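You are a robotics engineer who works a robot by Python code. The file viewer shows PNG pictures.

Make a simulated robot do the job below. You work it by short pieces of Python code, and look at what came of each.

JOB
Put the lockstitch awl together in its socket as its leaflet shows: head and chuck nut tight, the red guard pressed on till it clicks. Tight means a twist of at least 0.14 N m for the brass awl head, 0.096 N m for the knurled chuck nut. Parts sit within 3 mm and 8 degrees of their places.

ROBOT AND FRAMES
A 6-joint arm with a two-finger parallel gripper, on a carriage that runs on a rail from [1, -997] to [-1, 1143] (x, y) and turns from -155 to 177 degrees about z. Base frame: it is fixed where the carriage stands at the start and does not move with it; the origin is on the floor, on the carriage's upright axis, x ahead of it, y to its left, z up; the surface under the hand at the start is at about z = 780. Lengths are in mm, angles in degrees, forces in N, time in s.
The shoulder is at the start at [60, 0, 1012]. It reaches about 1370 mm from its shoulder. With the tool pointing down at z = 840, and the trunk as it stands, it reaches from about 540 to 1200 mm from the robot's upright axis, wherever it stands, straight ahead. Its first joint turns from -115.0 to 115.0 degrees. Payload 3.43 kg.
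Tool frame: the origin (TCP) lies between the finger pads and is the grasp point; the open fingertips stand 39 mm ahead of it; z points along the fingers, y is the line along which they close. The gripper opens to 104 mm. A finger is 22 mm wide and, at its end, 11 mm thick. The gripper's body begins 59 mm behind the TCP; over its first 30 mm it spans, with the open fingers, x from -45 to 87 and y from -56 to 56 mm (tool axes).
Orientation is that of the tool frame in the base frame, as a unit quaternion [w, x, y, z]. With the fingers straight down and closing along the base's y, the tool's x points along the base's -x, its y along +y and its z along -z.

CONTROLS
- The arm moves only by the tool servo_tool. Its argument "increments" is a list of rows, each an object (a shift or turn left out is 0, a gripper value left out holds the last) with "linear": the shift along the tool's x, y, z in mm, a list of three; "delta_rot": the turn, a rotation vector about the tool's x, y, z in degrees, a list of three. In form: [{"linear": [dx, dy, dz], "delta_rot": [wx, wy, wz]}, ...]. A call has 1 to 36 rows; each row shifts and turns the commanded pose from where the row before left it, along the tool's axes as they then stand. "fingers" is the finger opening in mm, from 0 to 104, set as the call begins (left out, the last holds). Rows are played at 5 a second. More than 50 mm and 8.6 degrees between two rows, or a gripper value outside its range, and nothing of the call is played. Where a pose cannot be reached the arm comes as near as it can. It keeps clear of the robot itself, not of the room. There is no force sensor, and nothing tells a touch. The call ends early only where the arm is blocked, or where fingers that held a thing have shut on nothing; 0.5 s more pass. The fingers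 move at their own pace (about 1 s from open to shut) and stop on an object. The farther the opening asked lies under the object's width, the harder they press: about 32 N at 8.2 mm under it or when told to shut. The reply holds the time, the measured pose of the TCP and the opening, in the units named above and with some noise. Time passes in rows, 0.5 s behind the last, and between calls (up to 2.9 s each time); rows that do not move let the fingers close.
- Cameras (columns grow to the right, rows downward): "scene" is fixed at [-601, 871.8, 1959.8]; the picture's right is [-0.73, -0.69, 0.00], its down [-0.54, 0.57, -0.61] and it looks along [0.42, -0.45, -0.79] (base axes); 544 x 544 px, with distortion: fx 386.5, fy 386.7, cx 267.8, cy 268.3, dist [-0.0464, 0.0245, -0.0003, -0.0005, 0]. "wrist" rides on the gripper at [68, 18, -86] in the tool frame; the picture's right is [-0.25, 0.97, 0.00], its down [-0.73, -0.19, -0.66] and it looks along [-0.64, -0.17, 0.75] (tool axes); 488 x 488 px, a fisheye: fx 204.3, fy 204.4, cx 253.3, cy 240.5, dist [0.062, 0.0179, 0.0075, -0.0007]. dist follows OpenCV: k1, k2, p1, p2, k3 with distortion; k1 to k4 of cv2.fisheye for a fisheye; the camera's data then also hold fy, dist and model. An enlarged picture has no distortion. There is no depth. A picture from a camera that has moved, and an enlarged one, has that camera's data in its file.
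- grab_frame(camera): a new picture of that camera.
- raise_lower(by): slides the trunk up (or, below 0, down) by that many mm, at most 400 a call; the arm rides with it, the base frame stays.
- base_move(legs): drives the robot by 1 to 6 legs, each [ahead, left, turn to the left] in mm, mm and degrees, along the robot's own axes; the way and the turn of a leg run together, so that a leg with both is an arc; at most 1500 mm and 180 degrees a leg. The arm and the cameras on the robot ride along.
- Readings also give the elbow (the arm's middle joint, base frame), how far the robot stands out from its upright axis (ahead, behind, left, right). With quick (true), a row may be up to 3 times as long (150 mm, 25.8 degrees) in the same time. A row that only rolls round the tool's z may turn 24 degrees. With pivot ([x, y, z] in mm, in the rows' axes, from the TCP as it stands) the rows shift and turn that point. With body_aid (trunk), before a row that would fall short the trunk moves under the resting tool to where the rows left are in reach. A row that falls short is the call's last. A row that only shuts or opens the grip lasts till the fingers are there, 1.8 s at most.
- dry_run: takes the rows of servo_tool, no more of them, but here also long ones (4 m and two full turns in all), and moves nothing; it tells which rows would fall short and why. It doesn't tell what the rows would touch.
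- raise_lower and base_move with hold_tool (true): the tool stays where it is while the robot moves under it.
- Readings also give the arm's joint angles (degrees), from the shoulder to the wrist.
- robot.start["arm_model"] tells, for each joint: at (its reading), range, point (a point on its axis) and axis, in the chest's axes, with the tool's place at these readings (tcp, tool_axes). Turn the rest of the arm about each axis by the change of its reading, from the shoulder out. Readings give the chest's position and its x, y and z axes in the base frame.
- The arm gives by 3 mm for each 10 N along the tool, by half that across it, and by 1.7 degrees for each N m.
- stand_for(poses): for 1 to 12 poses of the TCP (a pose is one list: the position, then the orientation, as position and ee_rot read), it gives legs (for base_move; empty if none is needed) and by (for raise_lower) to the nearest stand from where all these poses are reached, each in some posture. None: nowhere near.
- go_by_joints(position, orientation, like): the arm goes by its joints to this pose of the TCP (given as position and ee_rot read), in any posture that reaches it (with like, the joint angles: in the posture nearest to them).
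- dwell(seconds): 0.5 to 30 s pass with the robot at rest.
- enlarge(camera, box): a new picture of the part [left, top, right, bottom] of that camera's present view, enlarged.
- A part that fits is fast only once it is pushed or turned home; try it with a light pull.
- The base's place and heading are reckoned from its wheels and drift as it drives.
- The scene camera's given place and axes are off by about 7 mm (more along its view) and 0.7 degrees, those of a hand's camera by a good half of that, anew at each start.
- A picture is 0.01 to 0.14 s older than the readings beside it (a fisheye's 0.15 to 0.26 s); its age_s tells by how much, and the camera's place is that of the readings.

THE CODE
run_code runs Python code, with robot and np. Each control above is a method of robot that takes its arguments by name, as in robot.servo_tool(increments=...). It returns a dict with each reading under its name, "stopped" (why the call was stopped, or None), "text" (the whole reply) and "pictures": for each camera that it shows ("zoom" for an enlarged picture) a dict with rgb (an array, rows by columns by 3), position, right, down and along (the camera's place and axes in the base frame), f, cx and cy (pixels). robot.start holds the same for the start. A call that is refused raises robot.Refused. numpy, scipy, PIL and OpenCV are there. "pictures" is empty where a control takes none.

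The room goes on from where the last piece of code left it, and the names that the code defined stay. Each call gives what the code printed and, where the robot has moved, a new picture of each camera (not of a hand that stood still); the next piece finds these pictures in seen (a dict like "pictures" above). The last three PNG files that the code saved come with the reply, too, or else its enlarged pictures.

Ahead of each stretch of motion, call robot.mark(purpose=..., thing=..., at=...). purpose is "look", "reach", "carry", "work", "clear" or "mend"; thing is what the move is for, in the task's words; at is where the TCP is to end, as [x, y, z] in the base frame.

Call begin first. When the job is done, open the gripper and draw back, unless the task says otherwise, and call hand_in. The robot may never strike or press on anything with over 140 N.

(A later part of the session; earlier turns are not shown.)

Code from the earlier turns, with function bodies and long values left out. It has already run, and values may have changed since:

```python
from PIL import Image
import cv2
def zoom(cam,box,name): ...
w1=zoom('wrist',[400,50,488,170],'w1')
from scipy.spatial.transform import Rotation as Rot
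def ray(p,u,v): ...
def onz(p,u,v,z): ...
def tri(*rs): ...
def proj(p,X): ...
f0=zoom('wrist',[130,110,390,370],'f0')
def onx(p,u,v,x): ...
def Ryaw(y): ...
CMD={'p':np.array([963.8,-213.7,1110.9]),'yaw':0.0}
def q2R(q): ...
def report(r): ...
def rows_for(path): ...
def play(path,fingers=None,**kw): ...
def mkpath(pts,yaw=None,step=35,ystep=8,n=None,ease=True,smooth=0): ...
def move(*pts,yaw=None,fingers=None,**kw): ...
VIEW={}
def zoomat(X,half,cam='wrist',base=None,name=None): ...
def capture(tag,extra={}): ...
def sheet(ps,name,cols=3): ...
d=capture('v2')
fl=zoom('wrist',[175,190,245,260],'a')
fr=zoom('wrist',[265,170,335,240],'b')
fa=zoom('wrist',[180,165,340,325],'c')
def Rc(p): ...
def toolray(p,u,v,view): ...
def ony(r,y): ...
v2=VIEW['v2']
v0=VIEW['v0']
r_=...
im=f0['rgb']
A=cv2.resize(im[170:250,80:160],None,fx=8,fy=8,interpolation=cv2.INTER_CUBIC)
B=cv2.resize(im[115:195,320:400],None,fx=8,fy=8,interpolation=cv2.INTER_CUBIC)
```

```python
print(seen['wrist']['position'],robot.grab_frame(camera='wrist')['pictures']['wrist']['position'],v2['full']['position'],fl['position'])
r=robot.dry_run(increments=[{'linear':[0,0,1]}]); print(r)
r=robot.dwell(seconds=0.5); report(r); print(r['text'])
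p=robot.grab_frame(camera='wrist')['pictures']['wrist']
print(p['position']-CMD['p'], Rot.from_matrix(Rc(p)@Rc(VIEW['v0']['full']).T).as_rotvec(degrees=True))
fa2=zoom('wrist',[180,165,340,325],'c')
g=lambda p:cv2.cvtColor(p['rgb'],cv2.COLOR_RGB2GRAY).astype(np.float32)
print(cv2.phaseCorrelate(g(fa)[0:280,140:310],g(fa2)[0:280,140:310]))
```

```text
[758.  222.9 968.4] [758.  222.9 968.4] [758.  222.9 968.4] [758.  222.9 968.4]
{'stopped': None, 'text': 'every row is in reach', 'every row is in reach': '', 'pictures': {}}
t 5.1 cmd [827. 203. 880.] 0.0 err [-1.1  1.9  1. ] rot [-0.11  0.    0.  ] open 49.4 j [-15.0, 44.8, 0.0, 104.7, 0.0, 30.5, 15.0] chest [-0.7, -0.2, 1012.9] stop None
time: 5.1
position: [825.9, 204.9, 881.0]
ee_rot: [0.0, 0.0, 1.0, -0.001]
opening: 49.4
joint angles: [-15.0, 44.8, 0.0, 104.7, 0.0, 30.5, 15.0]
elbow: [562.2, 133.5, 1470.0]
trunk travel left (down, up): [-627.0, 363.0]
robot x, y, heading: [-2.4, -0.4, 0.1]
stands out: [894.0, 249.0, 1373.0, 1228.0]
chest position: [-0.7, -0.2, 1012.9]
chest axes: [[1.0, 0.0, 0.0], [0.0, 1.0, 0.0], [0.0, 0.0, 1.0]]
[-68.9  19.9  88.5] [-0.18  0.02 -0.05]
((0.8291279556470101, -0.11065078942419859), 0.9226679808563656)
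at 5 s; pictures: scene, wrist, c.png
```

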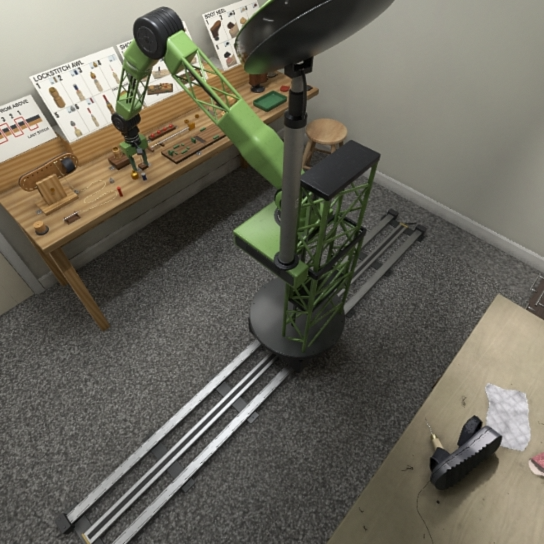

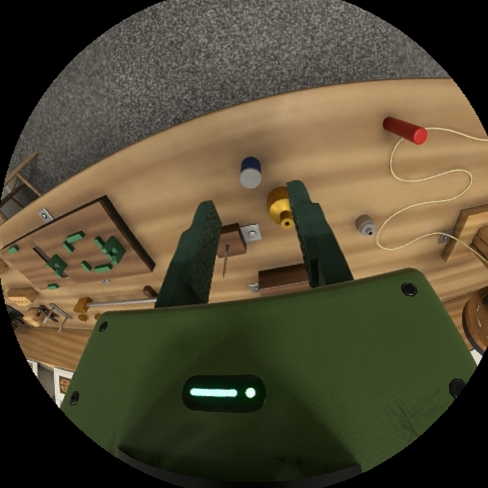

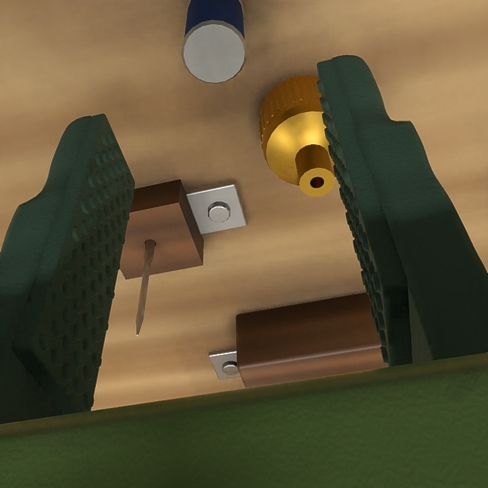

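```python
from scipy.optimize import least_squares
from scipy.ndimage import map_coordinates, gaussian_filter
def circ(c,r,a): return np.stack([c[0]+r*np.cos(a),c[1]+r*np.sin(a),np.full_like(a,c[2])],-1)
def edgesearch(p,uv,nrm,w,sig=1.0):
    im=gaussian_filter(p['rgb'].astype(float),(sig,sig,0))
    s=np.arange(-w,w+.01,.25)
    pts=uv[:,None,:]+s[None,:,None]*nrm[:,None,:]
    prof=np.stack([map_coordinates(im[...,k],[pts[...,1],pts[...,0]],order=3,mode='nearest') for k in range(3)],-1)
    gr=np.linalg.norm(np.gradient(prof,axis=1),axis=-1)*4
    i=gr.argmax(1); ok=(i>0)&(i<len(s)-1)&(gr.max(1)>2.0)
    e=pts[np.arange(len(uv)),i]
    W=p['rgb'].shape[0]; ok&=(e>1).all(1)&(e<W-2).all(1)
    return e,ok,gr.max(1)
def backz(p,uv,z):
    uv=np.atleast_2d(uv).astype(float)
    d=((uv[:,0]-p['cx'])/p['f'])[:,None]*p['right']+((uv[:,1]-p['cy'])/p['f'])[:,None]*p['down']+p['along']
    return p['position']+d*((z-p['position'][2])/d[:,2])[:,None]
def fitcirc(p,c,r,arcs=[(0,360)],ws=(8,4,2.5),fixr=False):
    c=np.array(c,float); a=np.radians(np.concatenate([np.arange(s,e,3.) for s,e in arcs]))
    for w in ws:
        uv=proj(p,circ(c,r,a)); t=proj(p,circ(c,r,a+.01))-uv; n=np.stack([t[:,1],-t[:,0]],1); n/=np.linalg.norm(n,axis=1)[:,None]
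        e,ok,gm=edgesearch(p,uv,n,w); X=backz(p,e[ok],c[2])
        f=lambda q:np.hypot(X[:,0]-q[0],X[:,1]-q[1])-(r if fixr else q[2])
        s=least_squares(f,[c[0],c[1],r],loss='cauchy',f_scale=0.08)
        c[:2]=s.x[:2]
        if not fixr: r=s.x[2]
    return dict(c=c,r=r,res=float(np.median(np.abs(s.fun))),e=e[ok],p=p)
def drawfit(fs,size=400,pad=1.5):
    fs=fs if isinstance(fs,list) else [fs]
    p=fs[0]['p']; uv=np.vstack([proj(p,circ(f['c'],f['r'],np.linspace(0,6.283,60))) for f in fs])
    m=(uv.max(0)+uv.min(0))/2; h=max(15,(uv.max(0)-uv.min(0)).max()/2*pad); s=size/2/h
    M=np.array([[s,0,size/2-s*m[0]],[0,s,size/2-s*m[1]]])
    im=cv2.warpAffine(p['rgb'],M,(size,size),flags=cv2.INTER_CUBIC)
    for q in uv: cv2.circle(im,tuple(np.round((s*(q-m)+size/2)*16).astype(int).tolist()),10,(0,255,255),-1,cv2.LINE_AA,4)
    return im
def fc(p,uv,z,r,**k): return fitcirc(p,backz(p,uv,z)[0],r,**k)
v1=VIEW['v1']
F={}
F['v0','spool']=fc(v0['needle'],(418,38),805,8.3)
F['v0','headhole']=fc(v0['head'],(390,253),815.5,2,ws=(4,2))
F['v0','bore']=fc(w1,(339,381),862,9.7,ws=(3,2))
F['v1','spool']=fc(v1['spool'],(224,255),805,8.3,ws=(5,3,2))
F['v1','headhole']=fc(v1['head'],(228,271),815.5,2)
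F['v1','bore']=fc(v1['handle'],(185,265),862,9.7)
F['v1','nuthole']=fc(v1['nut'],(229,271),796,2.2)
F['v2','spool']=fc(v2['spool'],(231,302),805,8.3,ws=(5,3,2))
F['v2','headhole']=fc(v2['head'],(241,339),815.5,2)
F['v2','nuthole']=fc(v2['nut'],(253,318),796,2.2)
F['v2','headtop']=fc(v2['head'],(241,339),815.5,5)
F['v1','rim']=fc(v1['handle'],(185,265),862,12,ws=(5,3,2))
for k,f in F.items(): print(k,f['c'],round(f['r'],3),round(f['res'],3))
sheet([drawfit(f,360) for f in F.values()],'a',4)
```

```text
('v0', 'spool') [827.31 204.16 805.  ] 8.992 0.04
('v0', 'headhole') [873.91 226.59 815.5 ] 2.255 0.018
('v0', 'bore') [1019.32  213.53  862.  ] 10.288 0.023
('v1', 'spool') [825.98 202.62 805.  ] 9.04 0.023
('v1', 'headhole') [872.81 225.23 815.5 ] 2.338 0.017
('v1', 'bore') [1018.99  212.24  862.  ] 10.418 0.035
('v1', 'nuthole') [925.35 321.34 796.  ] 2.714 0.019
('v2', 'spool') [827.5  201.36 805.  ] 9.22 0.022
('v2', 'headhole') [875.13 224.26 815.5 ] 2.384 0.017
('v2', 'nuthole') [928.25 322.09 796.  ] 2.782 0.023
('v2', 'headtop') [875.14 224.26 815.5 ] 5.936 0.022
('v1', 'rim') [1018.99  212.23  862.  ] 12.932 0.038
at 5 s; pictures: a.png
```

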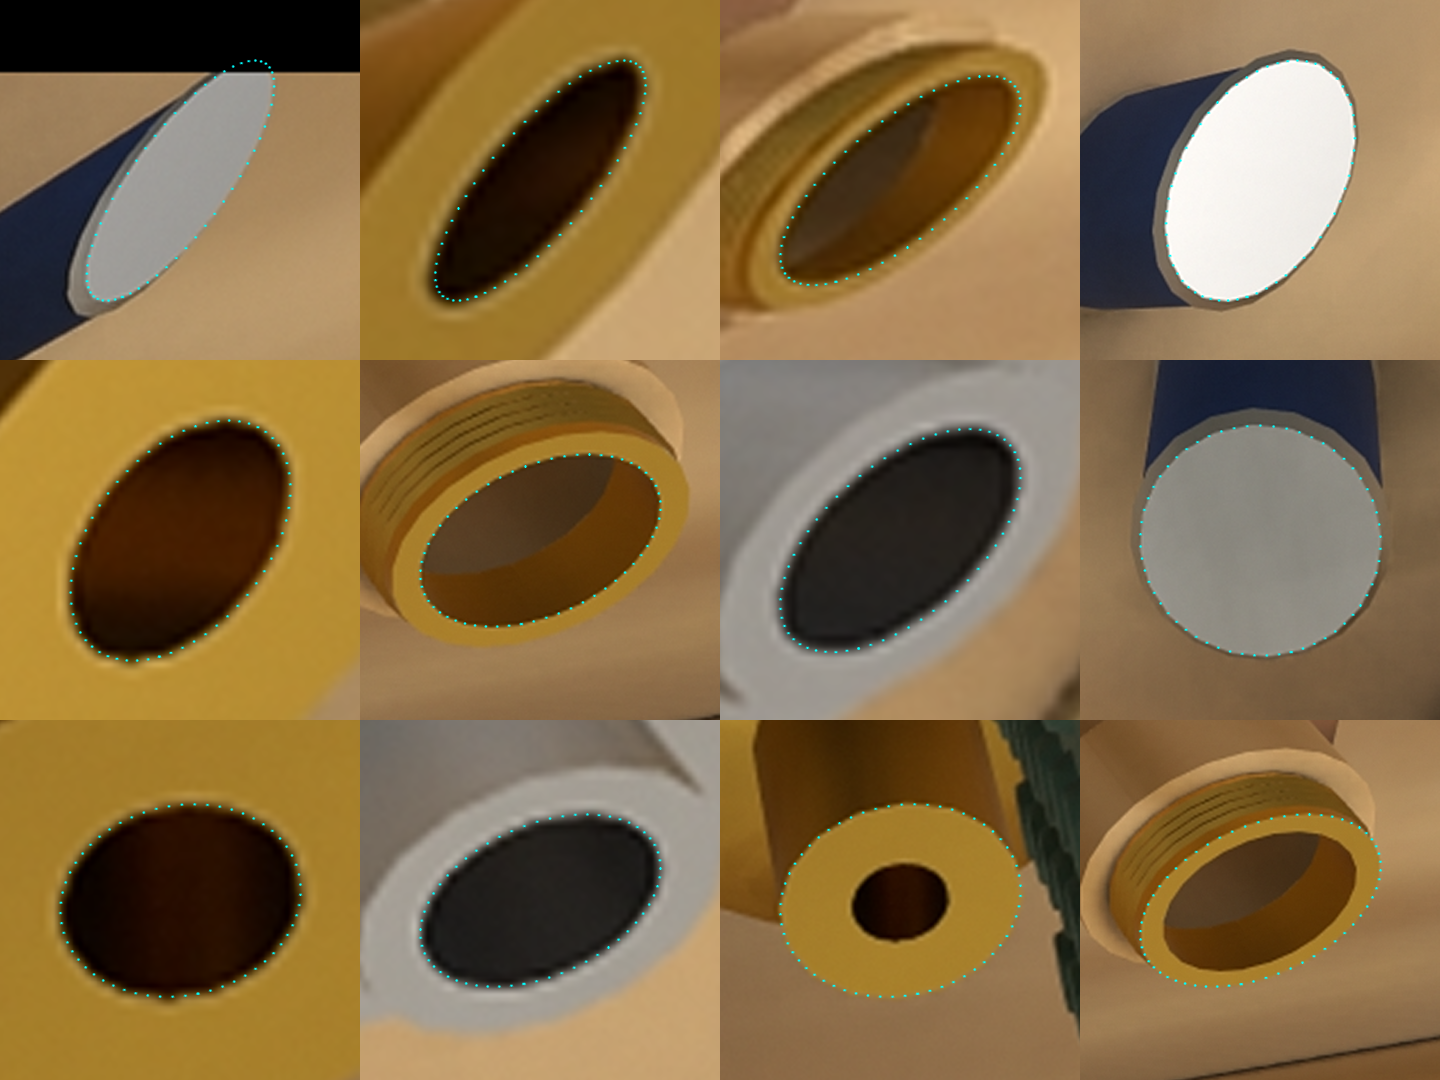

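```python
F['v1','scrA']=fc(v1['needle'],(285,194),777,3.8,ws=(4,3,2))
F['v2','scrA']=fc(v2['needle'],(390,151),777,3.8,ws=(4,3,2))
PT={('v0','ntip'):(v0['needle'],(228,353)),('v1','ntip'):(v1['needle'],(230,313)),('v2','ntip'):(v2['needle'],(223,397)),
('v0','nb00'):(v0['needle'],(114,346)),('v0','nb01'):(v0['needle'],(189,322)),('v0','nb11'):(v0['needle'],(153,412)),('v0','nb10'):(v0['needle'],(86,433)),
('v1','nb00'):(v1['needle'],(82,180)),('v1','nb01'):(v1['needle'],(247,137)),('v1','nb11'):(v1['needle'],(245,301)),('v1','nb10'):(v1['needle'],(93,338)),
('v2','nb01'):(v2['needle'],(308,128)),('v2','nb11'):(v2['needle'],(357,256)),('v2','nb10'):(v2['needle'],(200,284)),
('v0','scrB'):(w1,(198,393)),('v1','scrB'):(v1['block'],(18,261)),('v2','scrB'):(v2['needle'],(413,468))}
HE={'rot':np.zeros(3),'t':np.array([2.5,1.4,-7.0])}   # rot in camera axes (deg), t in tool axes
RCT=Ryaw(0).T@Rc(v0['full'])
def camrays(p,uv):
    uv=np.atleast_2d(uv).astype(float)
    return np.c_[(uv[:,0]-p['cx'])/p['f'],(uv[:,1]-p['cy'])/p['f'],np.ones(len(uv))]
def pose(p,he=None,dv=np.zeros(6)):
    he=np.r_[HE['rot'],HE['t']] if he is None else he
    R=Rc(p); Rt=R@RCT.T
    return p['position']+Rt@he[3:]+dv[:3], Rot.from_rotvec(dv[3:],degrees=True).as_matrix()@R@Rot.from_rotvec(he[:3],degrees=True).as_matrix()
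def cor(p,dv=np.zeros(6)):
    o,R=pose(p,None,dv); q=dict(p); q.update(position=o,right=R[:,0],down=R[:,1],along=R[:,2]); return q
SOL={};DV={}
def BA(tprior=np.array([2.5,1.4,-7.0]),tsig=np.array([.01,.01,.01]),ps=0.7,rs=0.12,extra=None,verbose=True):
    views=sorted({k[0] for k in list(F)+list(PT)}); cs=sorted({k[1] for k in F}); pts=sorted({k[1] for k in PT})
    x0=[HE['rot'],HE['t']]+[DV.get(v,np.zeros(6)) for v in views]
    for c in cs:
        f=[F[k] for k in F if k[1]==c][-1]; x0.append(SOL.get(c,np.r_[f['c'],f['r']]))
    for q in pts:
        x0.append(SOL[q] if q in SOL else tri(*[ray(PT[k][0],*PT[k][1]) for k in PT if k[1]==q])[0])
    x0=np.concatenate(x0)
    CR={k:camrays(f['p'],f['e'][::3]) for k,f in F.items()}; PR={k:camrays(*v)[0] for k,v in PT.items()}
    def unpack(x):
        i=6; dv={};S={}
        for v in views: dv[v]=x[i:i+6];i+=6
        for c in cs: S[c]=x[i:i+4];i+=4
        for q in pts: S[q]=x[i:i+3];i+=3
        return dv,S
    def res(x):
        dv,S=unpack(x); out=[x[:3]/0.6,(x[3:6]-tprior)/tsig]; P={}
        for v in views:
            P[v]=pose(VIEW[v]['full'],x[:6],dv[v]); out+= [dv[v][:3]/ps,dv[v][3:]/rs]
        for (v,c),d in CR.items():
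            o,R=P[v]; D=d@R.T; X=o+D*((S[c][2]-o[2])/D[:,2])[:,None]
            e=(np.hypot(X[:,0]-S[c][0],X[:,1]-S[c][1])-S[c][3])/(np.linalg.norm(S[c][:3]-o)*0.0006)
            out.append(e/np.sqrt(1+(e/1.5)**2)**.5)
        for (v,q),d in PR.items():
            o,R=P[v]; D=R@d; D/=np.linalg.norm(D); w=S[q]-o; out.append(np.cross(D,w/np.linalg.norm(w))/0.0009)
        if extra: out.append(np.array(extra(S)))
        return np.concatenate(out)
    s=least_squares(res,x0,method='trf',max_nfev=30)
    dv,S=unpack(s.x); HE['rot']=s.x[:3];HE['t']=s.x[3:6]; SOL.update(S);DV.update(dv)
    sd=np.sqrt(np.diag(np.linalg.pinv(s.jac.T@s.jac))); sdv,sS=unpack(sd)
    print('cost',round(s.cost,1),'HE',s.x[:6],'sd',sd[:6])
    if verbose:
        for v in views: print(v,dv[v])
        for k in S: print(k,S[k],'sd',sS[k][:3])
BA()
def tool_ray(p,u,v):
    d=RCT@Rot.from_rotvec(HE['rot'],degrees=True).as_matrix()@camrays(p,(u,v))[0]; return d/d[2]
print('closed49',tool_ray(fl,265.75,79.75),tool_ray(fl,338.25,243.25),tool_ray(fr,143.25,106.75))
print('open',tool_ray(f0,80+310/8-.5,170+135/8-.5),tool_ray(f0,80+460/8-.5,170+398/8-.5),tool_ray(f0,320+(776-640)/8-.5,115+150/8-.5),tool_ray(f0,320+(778-640)/8-.5,115+482/8-.5))
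sheet([drawfit(F[k],360) for k in [('v1','scrA'),('v2','scrA')]],'a',2)
```

```text
cost 39.5 HE [ 0.45  0.01 -0.01  2.5   1.4  -7.  ] sd [0.18 0.2  0.16 0.01 0.01 0.01]
v0 [-0.1  -0.03 -0.21 -0.02  0.03  0.01]
v1 [ 0.29  0.04  0.37  0.07 -0.03 -0.07]
v2 [-0.19 -0.01 -0.15 -0.04  0.01  0.07]
bore [1013.    212.65  870.72   10.25] sd [0.82 1.17 1.06]
headhole [868.22 225.99 825.44   2.31] sd [0.82 0.89 0.88]
headtop [954.22 227.26 711.33  10.16] sd [18871.47   279.34 25038.4 ]
nuthole [920.58 321.91 805.2    2.71] sd [1.   1.21 1.15]
rim [1065.52  245.68  816.78   15.96] sd [22808.06 14335.83 23413.08]
scrA [903.09 183.42 787.7    4.59] sd [0.93 0.97 1.  ]
spool [821.8  203.61 815.47   8.96] sd [0.82 0.81 0.84]
nb00 [885.07 135.93 796.09] sd [0.98 0.95 1.25]
nb01 [885.45 171.63 797.31] sd [0.93 0.92 0.99]
nb10 [920.74 135.61 797.83] sd [0.98 0.97 1.02]
nb11 [921.04 171.46 797.93] sd [0.96 1.   1.04]
ntip [903.17 153.48 846.29] sd [0.83 0.86 0.87]
scrB [1012.61  160.84  786.99] sd [1.11 1.25 1.26]
closed49 [-0.48 -0.36  1.  ] [-0.65 -0.36  1.  ] [-0.48  0.06  1.  ]
open [-0.44 -0.54  1.  ] [-0.6  -0.54  1.  ] [-0.45  0.26  1.  ] [-0.6   0.26  1.  ]
at 5 s; pictures: a.png
```

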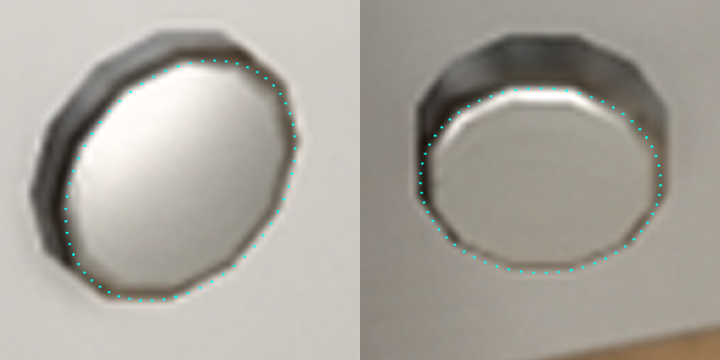

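```python
a1,a2,a3=tool_ray(fl,265.75,79.75),tool_ray(fl,338.25,243.25),tool_ray(fr,143.25,106.75)
b1,b2,b3,b4=tool_ray(f0,80+310/8-.5,170+135/8-.5),tool_ray(f0,80+460/8-.5,170+398/8-.5),tool_ray(f0,320+(776-640)/8-.5,115+150/8-.5),tool_ray(f0,320+(778-640)/8-.5,115+482/8-.5)
for nm,(n1,f1,n2) in [('49',(a1,a2,a3)),('104',(b1,b2,b3))]:
    print(nm,'w %.4f gap %.4f cx %.4f cy %.4f'%(n1[0]-f1[0],n2[1]-n1[1],(n1[0]+f1[0])/2+(n2[0]-n1[0])/2,(n1[1]+n2[1])/2),'skew %.4f %.4f'%((n2[0]-n1[0])/(n2[1]-n1[1]),(f1[1]-n1[1])/(n1[0]-f1[0])))
def extra(S):
    o=list((S['rim'][:3]-S['bore'][:3])/0.03)+list((S['headtop'][:3]-S['headhole'][:3])/0.03)
    o+=[(S[k][2]-S['nb11'][2])/0.05 for k in ['nb00','nb01','nb10']]
    return o
SOL['rim']=np.r_[SOL['bore'][:3],12.8];SOL['headtop']=np.r_[SOL['headhole'][:3],5.8]
BA(extra=extra)
# spool bottom ring
p=cor(v2['spool'],DV['v2'])
def fitz(p,xy,z,r,arcs,ws=(8,4,2.5),freer=False):
    a=np.radians(np.concatenate([np.arange(s,e,2.) for s,e in arcs]))
    for w in ws:
        c=np.r_[xy[:2],z]
        uv=proj(p,circ(c,r,a)); t=proj(p,circ(c,r,a+.01))-uv; n=np.stack([t[:,1],-t[:,0]],1); n/=np.linalg.norm(n,axis=1)[:,None]
        e,ok,gm=edgesearch(p,uv,n,w)
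        def f(q):
            X=backz(p,e[ok],q[0]); return np.hypot(X[:,0]-xy[0],X[:,1]-xy[1])-(q[1] if freer else r)
        s=least_squares(f,[z,r],loss='cauchy',f_scale=0.08); z=s.x[0]
        if freer: r=s.x[1]
    return dict(c=np.r_[xy[:2],z],r=r,res=float(np.median(np.abs(s.fun))),e=e[ok],p=p)
f=fitz(p,SOL['spool'],783,9.3,[(130,220)]); print(f['c'],f['res'])
f2=fitz(p,SOL['spool'],814,9.4,[(130,220)],ws=(4,3)); print(f2['c'],f2['res'])
sheet([drawfit([f,f2],700)],'a',1)
sc=zoom('scene',[115,135,165,185],'b')
```

```text
49 w 0.1745 gap 0.4217 cx -0.5678 cy -0.1532 skew -0.0031 -0.0006
104 w 0.1576 gap 0.8028 cx -0.5226 cy -0.1423 skew -0.0040 0.0044
cost 41.5 HE [ 0.52 -0.03 -0.01  2.5   1.4  -7.  ] sd [0.18 0.2  0.15 0.01 0.01 0.01]
v0 [-0.1  -0.03 -0.2  -0.03  0.02 -0.  ]
v1 [ 0.3   0.05  0.35  0.06 -0.03 -0.08]
v2 [-0.2  -0.02 -0.15 -0.03  0.03  0.08]
bore [1012.85  212.55  870.34   10.25] sd [0.82 1.16 1.04]
headhole [867.99 225.98 825.21   2.31] sd [0.81 0.88 0.87]
headtop [867.99 225.98 825.21   5.77] sd [0.81 0.88 0.87]
nuthole [920.43 321.95 804.81   2.71] sd [0.99 1.21 1.13]
rim [1012.85  212.55  870.34   12.76] sd [0.82 1.16 1.04]
scrA [902.82 183.39 787.35   4.59] sd [0.92 0.97 0.99]
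spool [821.53 203.6  815.32   8.96] sd [0.81 0.81 0.83]
nb00 [884.46 135.44 797.29] sd [0.93 0.89 0.95]
nb01 [885.05 171.6  797.29] sd [0.88 0.92 0.95]
nb10 [920.55 135.54 797.3 ] sd [0.96 0.97 0.95]
nb11 [920.93 171.43 797.29] sd [0.95 1.   0.95]
ntip [902.96 153.44 846.01] sd [0.82 0.86 0.86]
scrB [1012.39  160.76  786.47] sd [1.1  1.24 1.24]
[821.53 203.6  783.08] 0.01801039165923335
[821.53 203.6  813.16] 0.045105826545659866
at 5 s; pictures: a.png, b.png
```

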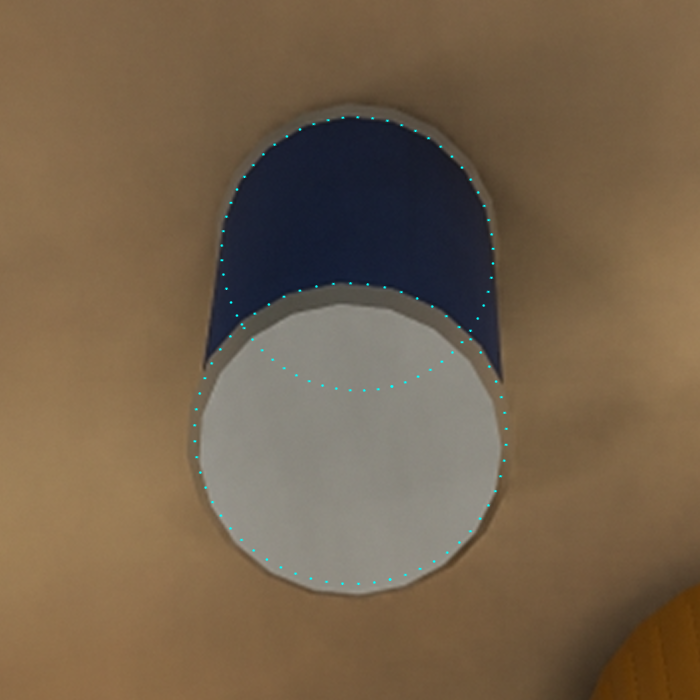

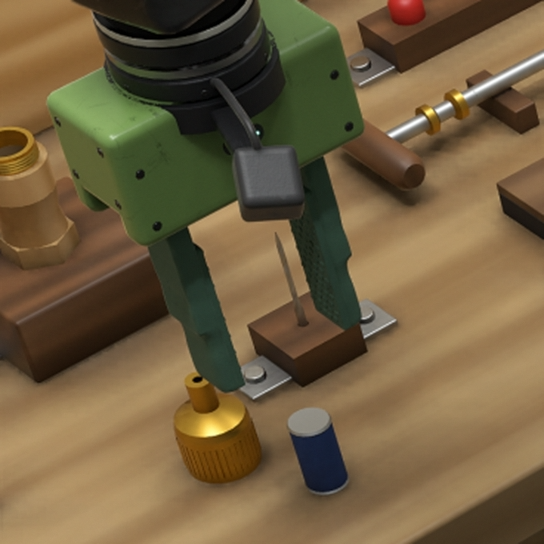

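```python
TP=np.array([-0.3,0.7,-5.0]); CAMT=np.array([68.4,18.5,-91.9])
HE['t']=TP.copy()
BA(tprior=TP,extra=extra)
def toolpose(p,dv=np.zeros(6)):
    o,R=pose(p,None,dv); Rt=R@Rot.from_rotvec(HE['rot'],degrees=True).as_matrix().T@RCT.T
    return o-Rt@CAMT,Rt
def toolcam(p):
    R=RCT@Rot.from_rotvec(HE['rot'],degrees=True).as_matrix(); q=dict(p); q.update(position=CAMT.copy(),right=R[:,0],down=R[:,1],along=R[:,2]); return q
T,Rt=toolpose(v2['full'],DV['v2']); print(T,Rt[:,2])
LM={'handle':SOL['bore'][:3]-[0,0,5],'needle':SOL['ntip']-[0,0,38],'head':SOL['headhole'][:3]-[0,0,18],'spool':SOL['spool'][:3]-[0,0,12],'nut':SOL['nuthole'][:3]-[0,0,10],'guard':np.array([806,348,810.]),'block':SOL['bore'][:3]-[0,0,55]}
tip=T+Rt[:,2]*20
tgt=CMD['p']+np.r_[SOL['spool'][:2]-tip[:2],828-T[2]]
print(tgt)
robot.mark(purpose='reach',thing='blue thread spool',at=[float(tgt[0]),float(tgt[1]),822])
r=move(tgt,fingers=32,step=20)
d=capture('v3'); v3=d
d['fing']=zoom('wrist',[210,165,300,255],'a')
T,Rt=toolpose(d['full']); print(T,Rt[:,2])
def show(p,name,s=2,gam=0.7):
    im=cv2.resize(p['rgb'] if isinstance(p,dict) else p,None,fx=s,fy=s,interpolation=cv2.INTER_CUBIC)
    Image.fromarray((255*(im/255.)**gam).astype(np.uint8)).save(name+'.png')
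show(d['fing'],'a')
```

```text
cost 41.5 HE [ 0.52 -0.03 -0.01 -0.3   0.7  -5.  ] sd [0.18 0.2  0.15 0.01 0.01 0.01]
v0 [-0.1  -0.03 -0.2  -0.03  0.02 -0.  ]
v1 [ 0.3   0.05  0.35  0.06 -0.03 -0.08]
v2 [-0.2  -0.02 -0.15 -0.03  0.03  0.08]
bore [1015.64  211.84  868.34   10.25] sd [0.82 1.16 1.04]
headhole [870.78 225.27 823.21   2.31] sd [0.81 0.88 0.87]
headtop [870.78 225.27 823.21   5.77] sd [0.81 0.88 0.87]
nuthole [923.22 321.24 802.82   2.71] sd [0.99 1.21 1.13]
rim [1015.64  211.85  868.34   12.76] sd [0.82 1.16 1.04]
scrA [905.62 182.68 785.36   4.59] sd [0.92 0.97 0.99]
spool [824.33 202.9  813.32   8.96] sd [0.81 0.81 0.83]
nb00 [887.26 134.74 795.3 ] sd [0.93 0.89 0.95]
nb01 [887.85 170.89 795.3 ] sd [0.88 0.92 0.95]
nb10 [923.35 134.83 795.3 ] sd [0.96 0.97 0.95]
nb11 [923.72 170.72 795.3 ] sd [0.95 1.   0.95]
ntip [905.75 152.73 844.01] sd [0.82 0.86 0.86]
scrB [1015.18  160.06  784.48] sd [1.1  1.24 1.24]
[826.45 204.76 881.39] [-0. -0. -1.]
[824.89 201.22 826.61]
t 6.1 cmd [824.89 201.22 826.61] 0.0 err [-1.29  0.18 12.99] rot [0.8  0.   0.11] open 30.0 j [-14.5, 47.7, 0.0, 105.5, 1.8, 26.7, 12.8] chest [-1.6, -1.2, 1012.4] stop None
[824.83 198.85 838.98] [ 0.    0.02 -1.  ]
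at 6 s; pictures: scene, wrist, a.png
```

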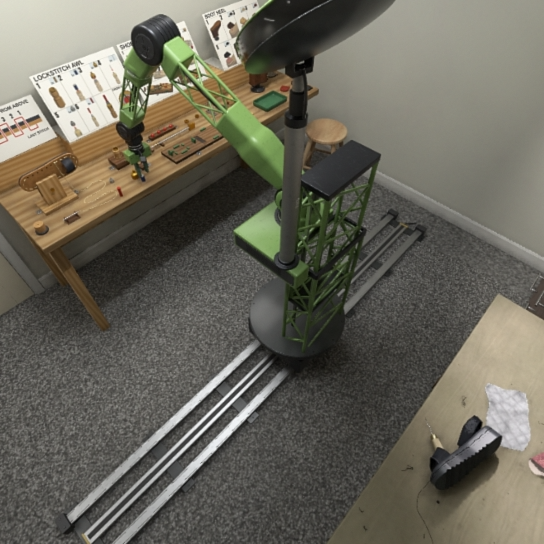

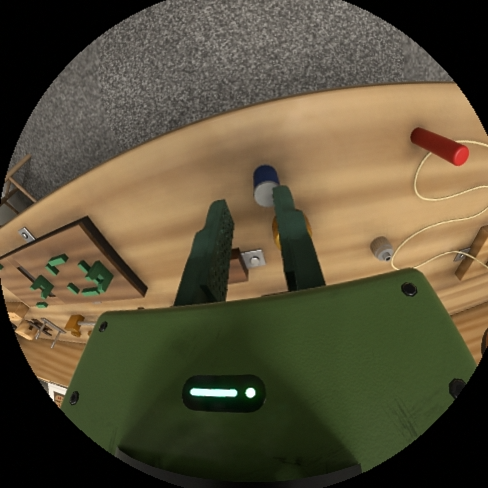

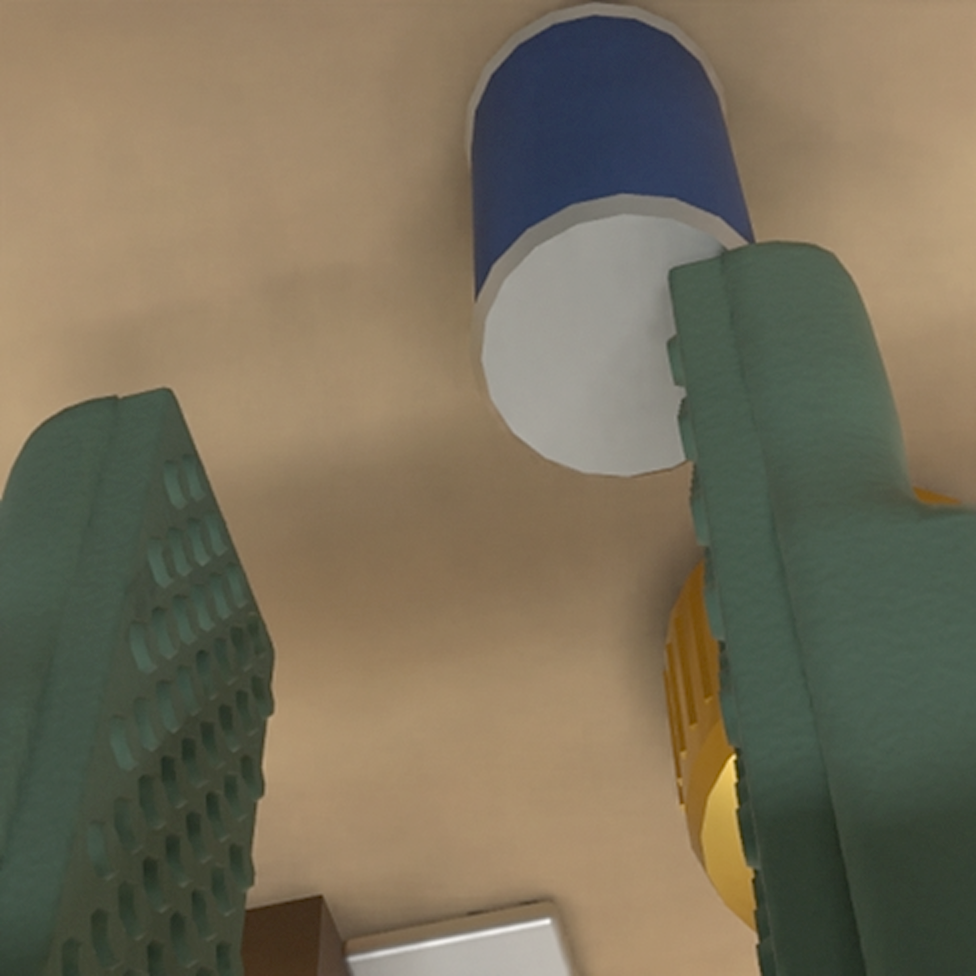

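```python
print(r['text'])
p=cor(v3['fing']); f=fc(p,(310,172),813.3,8.96,arcs=[(170,350)],ws=(6,3,2)); print('spool',f['c'],f['r'],f['res'])
pa=cor(zoomat(SOL['scrA'][:3],30,base=cor(v3['full']))); pb=cor(zoomat(SOL['nuthole'][:3],30,base=cor(v3['full'])))
print(proj(pa,SOL['scrA'][:3]),proj(pb,SOL['nuthole'][:3]))
sheet([pa,pb],'a',2)
sc2=zoom('scene',[115,135,165,185],'b')
```

```text
time: 6.1
position: [823.6, 201.4, 839.6]
ee_rot: [0.0, -0.001, 1.0, 0.007]
opening: 30.0
joint angles: [-14.5, 47.7, 0.0, 105.5, 1.8, 26.7, 12.8]
elbow: [582.8, 137.6, 1441.6]
joints allow a turn about the tool's z of: [150.0, -180.0]
trunk travel left (down, up): [-627.0, 363.0]
robot x, y, heading: [-2.4, -0.4, 0.1]
stands out: [891.0, 251.0, 1373.0, 1228.0]
chest position: [-1.6, -1.2, 1012.4]
chest axes: [[1.0, 0.0001, 0.0012], [-0.0001, 1.0, 0.0003], [-0.0012, -0.0003, 1.0]]
spool [818.65 211.9  813.3 ] 9.591810953996683 0.07250970109705701
[239.08 239.24] [216.88 234.66]
at 6 s; pictures: a.png, b.png
```

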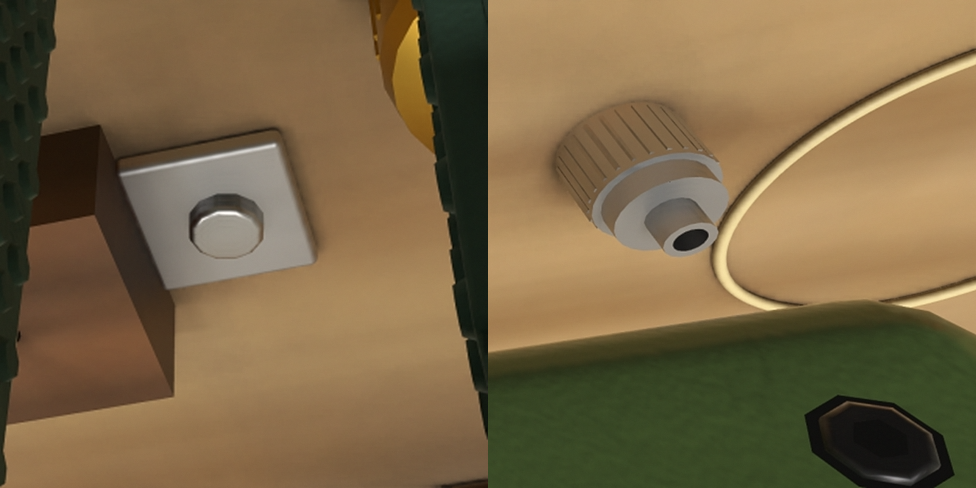

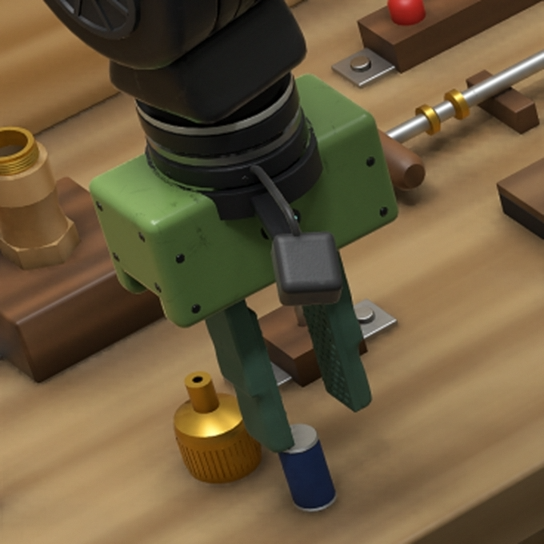

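```python
robot.mark(purpose='mend',thing='blue thread spool',at=[825,201,848])
r=move(CMD['p']+[0,0,21],step=12)
d=capture('v4'); v4=d
d['fing']=zoom('wrist',[210,155,310,255],'a'); show(d['fing'],'a')
T,Rt=toolpose(d['full']); print(T,Rt[:,2]*57.3)
```

```text
t 7.0 cmd [824.89 201.22 847.61] 0.0 err [-0.79 -1.22 -0.41] rot [0.11 0.11 0.  ] open 31.7 j [-14.6, 47.0, 0.0, 105.4, 0.1, 27.6, 14.5] chest [0.5, -0.4, 1011.5] stop None
[825.82 200.06 846.66] [ -0.13   0.   -57.29]
at 7 s; pictures: scene, wrist, a.png
```

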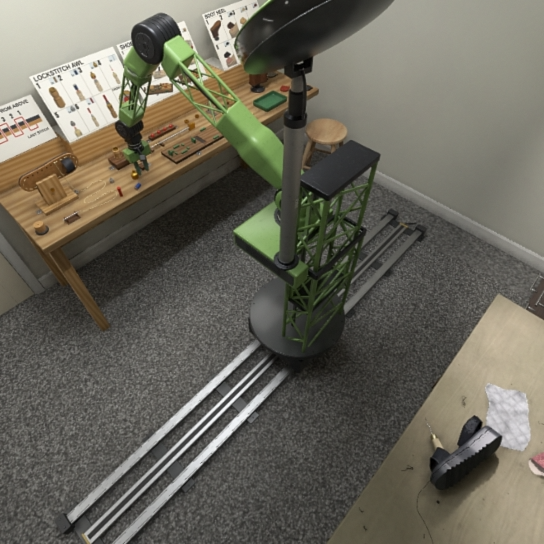

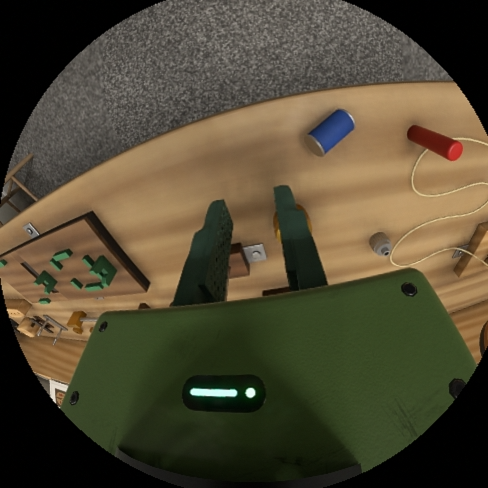

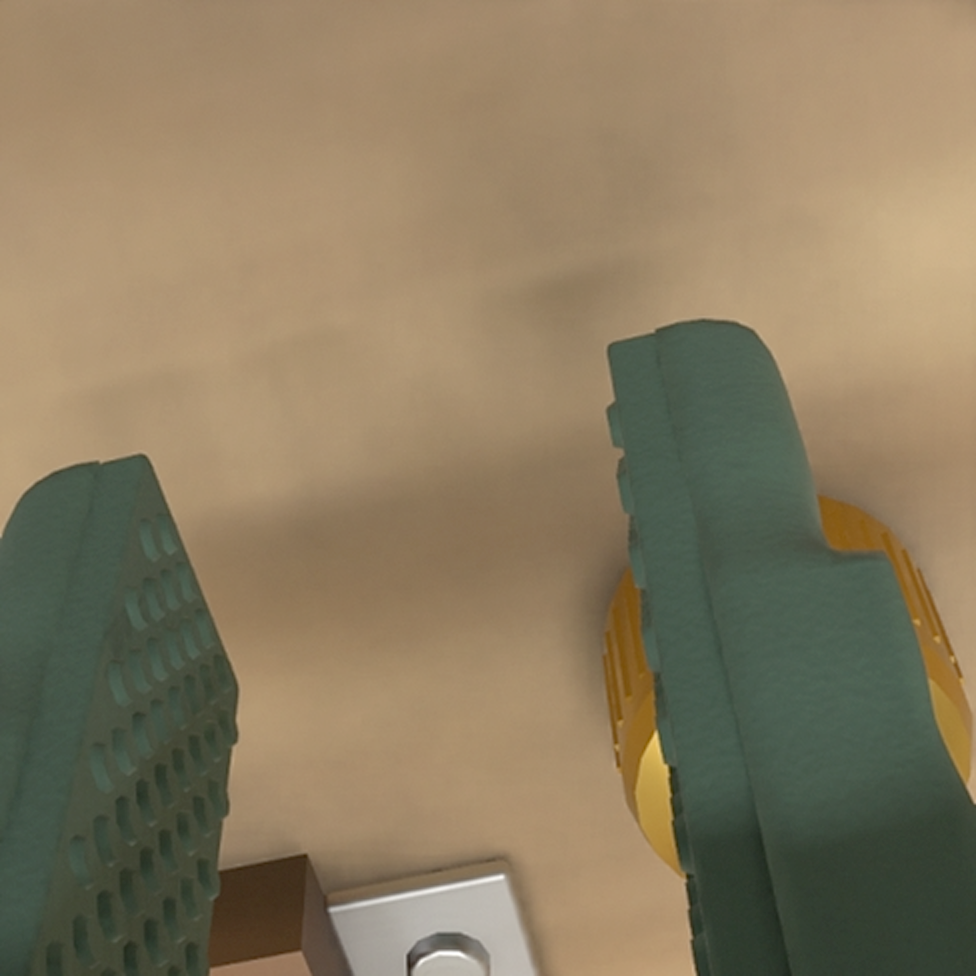

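```python
r0=robot.grab_frame(camera='wrist'); b=r0['pictures']['wrist']
pz=zoom('wrist',[295,95,370,170],'a'); show(pz,'a',2,1)
sc3=zoom('scene',[110,155,160,205],'b')
sheet([v3['full'],v4['full'],b],'c',3)
print(b['position'],v4['full']['position'])
```

```text
[757.3 217.8 933.7] [757.3 217.8 933.7]
at 7 s; pictures: a.png, b.png, c.png
```

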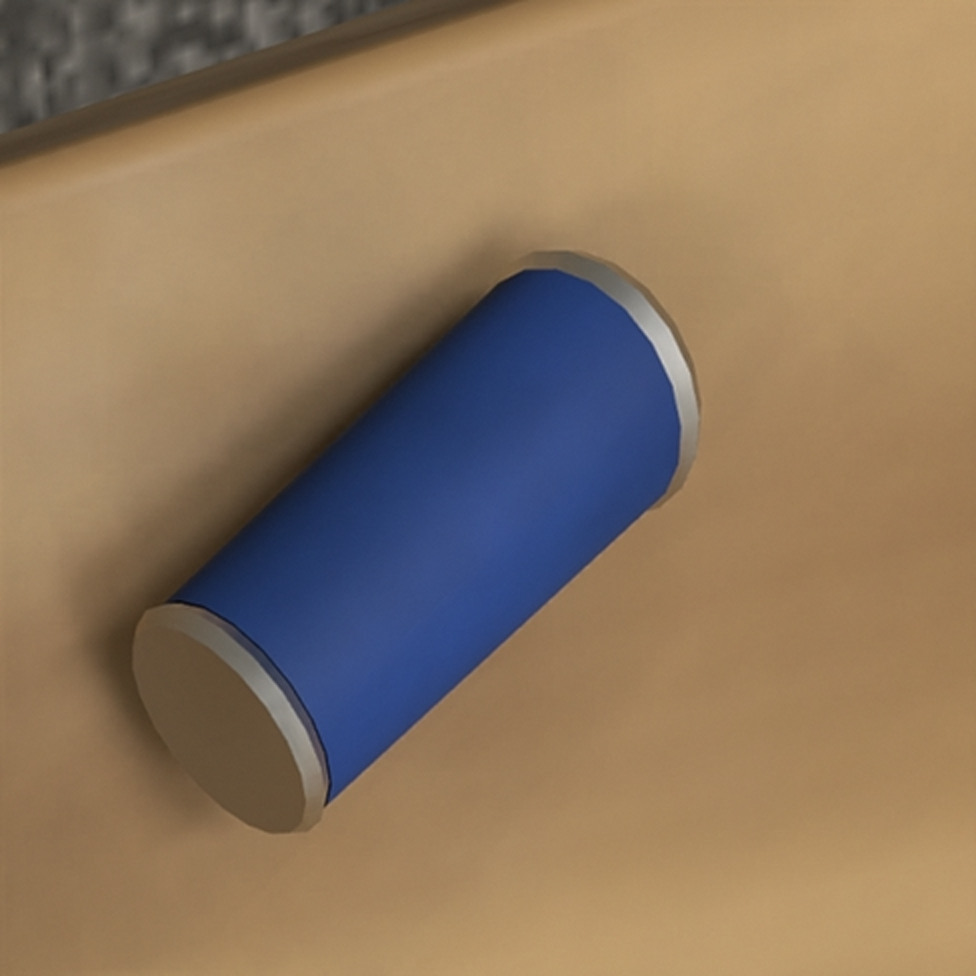

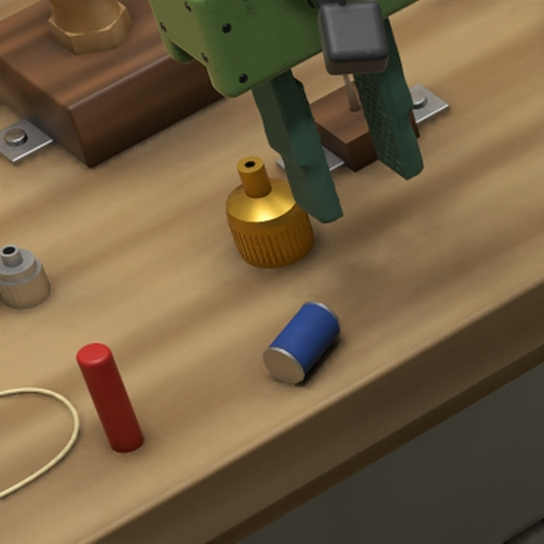

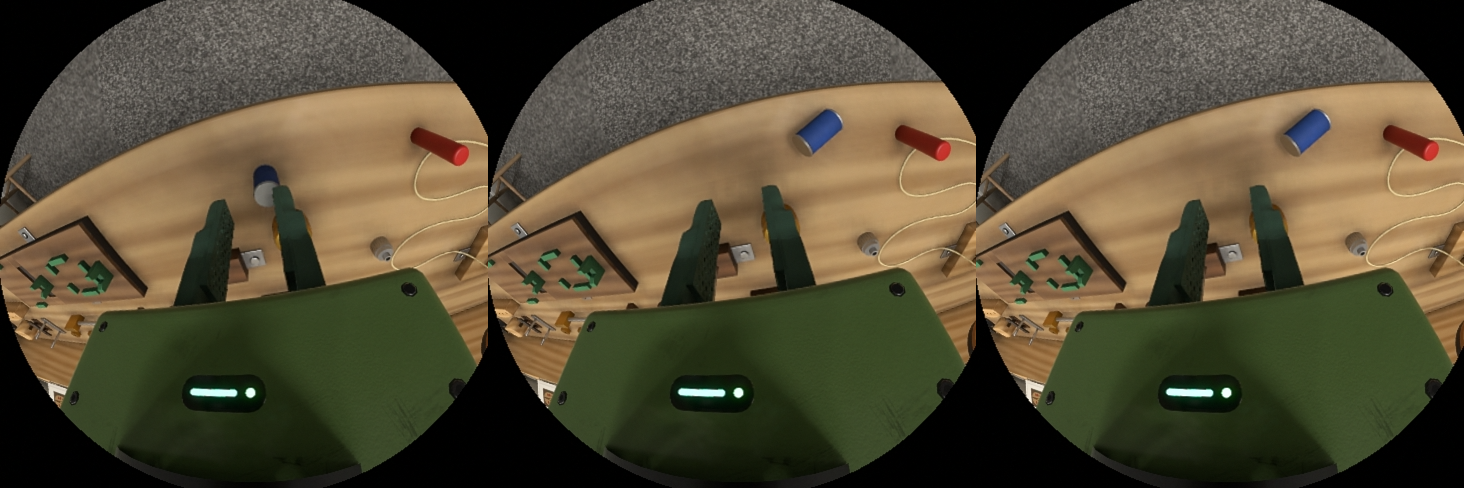

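```python
def addc(tag,name,half=None,arcs=[(0,360)],ws=(16,8,4,2.5),pic=None):
    b=cor(VIEW[tag]['full']); S=SOL[name]
    dist=np.linalg.norm(S[:3]-b['position'])
    raw=pic if pic is not None else zoomat(S[:3],half or max(30,204*(S[3]+6)/dist),base=b)
    f=fitcirc(cor(raw),S[:3],S[3],arcs=arcs,ws=ws[:2],fixr=True); f=fitcirc(cor(raw),f['c'],S[3],arcs=arcs,ws=ws[2:])
    print(tag,name,f['c']-S[:3],round(f['r'],3),round(S[3],3),round(f['res'],3))
    F[tag,name]=f; return f
fs=[addc('v4','scrA'),addc('v4','nuthole')]
gz=cor(zoom('wrist',[400,110,480,180],'b')); v4['guard2']=gz
sheet([drawfit(f,360) for f in fs],'a',2)
p=v4['fing']
a1,a2,a3=tool_ray(p,147/2-.25,453/2-.25),tool_ray(p,239/2-.25,686/2-.25),tool_ray(p,607/2-.25,344/2-.25)
n1,f1,n2=a1,a2,a3
print('w %.4f gap %.4f cx %.4f cy %.4f'%(n1[0]-f1[0],n2[1]-n1[1],(n1[0]+f1[0])/2+(n2[0]-n1[0])/2,(n1[1]+n2[1])/2), 'tipz',-68.4/((n1[0]+f1[0])/2)-91.9)
pc=cor(pz)
print('near end',backz(pc,(220/2,722/2),788.8))
for uv in [(176,600),(505,277),(330,802),(668,490)]: print(backz(pc,np.array(uv)/2,788.8))
print('edge',backz(pc,[(0,90),(280,0)],779.3))
```

```text
v4 scrA [-0.08  0.72  0.  ] 4.532 4.59 0.072
v4 nuthole [-0.65 -0.88  0.  ] 2.663 2.71 0.008
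w 0.1774 gap 0.2802 cx -0.5807 cy -0.1574 tipz 25.978557539047884
near end [[804.09 252.11 788.8 ]]
[[794.75 249.37 788.8 ]]
[[780.8  272.12 788.8 ]]
[[812.28 260.29 788.8 ]]
[[796.58 284.06 788.8 ]]
edge [[767.72 241.17 779.3 ]
 [767.81 278.32 779.3 ]]
at 7 s; pictures: b.png, a.png
```

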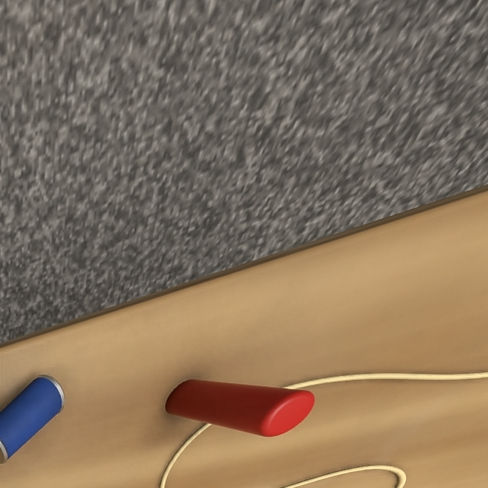

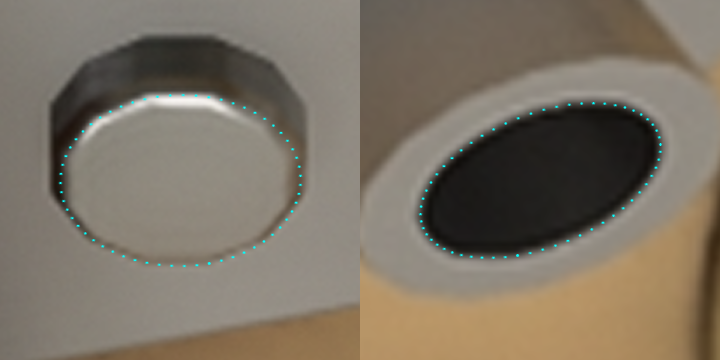

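```python
PT['v1','gtop']=(v1['guard'],(1260-976,817-488))
raw=zoom('wrist',[400,110,480,180],'b'); PT['v4','gtop']=(raw,(289,411))
BA(tprior=TP,extra=extra)
ZT=SOL['spool'][2]-34.0; print('table',ZT)
def circ3(c,ax,r,a,ref=np.array([0,0,1.])):
    e1=ref-ax*(ref@ax); e1/=np.linalg.norm(e1); e2=np.cross(ax,e1)
    return c+r*(np.cos(a)[:,None]*e1+np.sin(a)[:,None]*e2)
def bluecontour(p):
    im=p['rgb'].astype(int); m=((im[...,2]-im[...,0])>8).astype(np.uint8)
    cs,_=cv2.findContours(m,cv2.RETR_EXTERNAL,cv2.CHAIN_APPROX_NONE); return max(cs,key=len)[:,0,:].astype(float)
def fitlying(p,c0,ang0):
    C=bluecontour(p)[::3]
    def model(q):
        c=np.r_[q[:2],ZT+9.6]; u=np.array([np.cos(q[2]),np.sin(q[2]),0]); w=p['position']-c; wp=w-u*(w@u); th=np.arccos(q[3]/np.linalg.norm(wp))
        a=np.linspace(-th,th,300); A=circ3(c-u*q[4],u,q[3],a,wp); B=circ3(c+u*q[4],u,q[3],a,wp)
        return proj(p,np.vstack([A,np.linspace(A[-1],B[-1],400),B[::-1],np.linspace(B[0],A[0],400)]))
    f=lambda q:np.array([cv2.pointPolygonTest(M,(float(x),float(y)),True) for M in [model(q).astype(np.float32)] for x,y in C])
    s=least_squares(f,[c0[0],c0[1],np.radians(ang0),9.6,15],loss='cauchy',f_scale=2,diff_step=[1e-4,3e-4,2e-3,5e-3,5e-3])
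    im=p['rgb'].copy(); cv2.polylines(im,[np.round(model(s.x)*16).astype(np.int32)],True,(255,255,0),1,cv2.LINE_AA,4)
    return s.x,im
q,im=fitlying(cor(pz,DV['v4']),[796,266.5],122.4); print(q,np.degrees(q[2])); show(im,'a',1.5,1)
CMD['R']=Ryaw(0)
def rowsP(path):
    rows=[];p=CMD['p'].copy();R=CMD['R'].copy()
    for p2,R2 in path:
        rows.append({'linear':[float(v) for v in R.T@(p2-p)],'delta_rot':[float(v) for v in Rot.from_matrix(R.T@R2).as_rotvec(degrees=True)]}); p,R=np.array(p2,float),R2
    return rows,p,R
def Rtilt(yaw,a): return Ryaw(yaw)@Rot.from_euler('y',a,degrees=True).as_matrix()
u=np.array([np.cos(q[2]),np.sin(q[2]),0]); yawg=np.degrees(q[2])-180
Rg=Rtilt(yawg,-20); print('grasp axes',Rg.T)
Rp=Rtilt(90,70); print('place axes',Rp.T,'spool axis',Rp@Rg.T@u)
Rp2=Rtilt(-90,70); print(Rp2.T)
```

```text
cost 60.3 HE [ 0.46 -0.11  0.03 -0.3   0.7  -5.  ] sd [0.17 0.19 0.14 0.01 0.01 0.01]
v0 [-0.13 -0.17 -0.12 -0.04  0.02  0.01]
v1 [ 0.58  0.18 -0.    0.05 -0.04 -0.08]
v2 [ 0.41  0.16 -0.77 -0.03  0.04  0.1 ]
v4 [-0.86 -0.17  0.9   0.02 -0.01 -0.03]
bore [1016.54  211.54  867.87   10.26] sd [0.68 1.06 0.93]
headhole [871.62 225.18 822.51   2.31] sd [0.66 0.75 0.71]
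headtop [871.62 225.18 822.51   5.77] sd [0.66 0.75 0.71]
nuthole [924.32 321.21 801.98   2.71] sd [0.81 1.03 0.96]
rim [1016.54  211.54  867.87   12.77] sd [0.68 1.06 0.93]
scrA [906.48 182.46 784.65   4.58] sd [0.78 0.84 0.81]
spool [825.09 202.83 812.6    8.97] sd [0.66 0.67 0.67]
gtop [808.88 351.05 822.21] sd [0.85 1.42 1.29]
nb00 [888.01 134.51 794.65] sd [0.82 0.79 0.79]
nb01 [888.64 170.7  794.65] sd [0.76 0.8  0.79]
nb10 [924.15 134.55 794.66] sd [0.86 0.86 0.79]
nb11 [924.56 170.48 794.66] sd [0.83 0.88 0.79]
ntip [906.5  152.54 843.43] sd [0.71 0.76 0.73]
scrB [1016.13  159.67  783.89] sd [0.98 1.13 1.09]
table 778.6019904074146
[794.78 267.7    2.12   9.38  14.1 ] 121.45332336603845
grasp axes [[-0.49  0.8  -0.34]
 [ 0.85  0.52  0.  ]
 [ 0.18 -0.29 -0.94]]
place axes [[-0.   -0.34  0.94]
 [-1.    0.    0.  ]
 [-0.   -0.94 -0.34]] spool axis [-0. -0.  1.]
[[-0.    0.34  0.94]
 [ 1.    0.    0.  ]
 [-0.    0.94 -0.34]]
at 7 s; pictures: b.png, a.png
```

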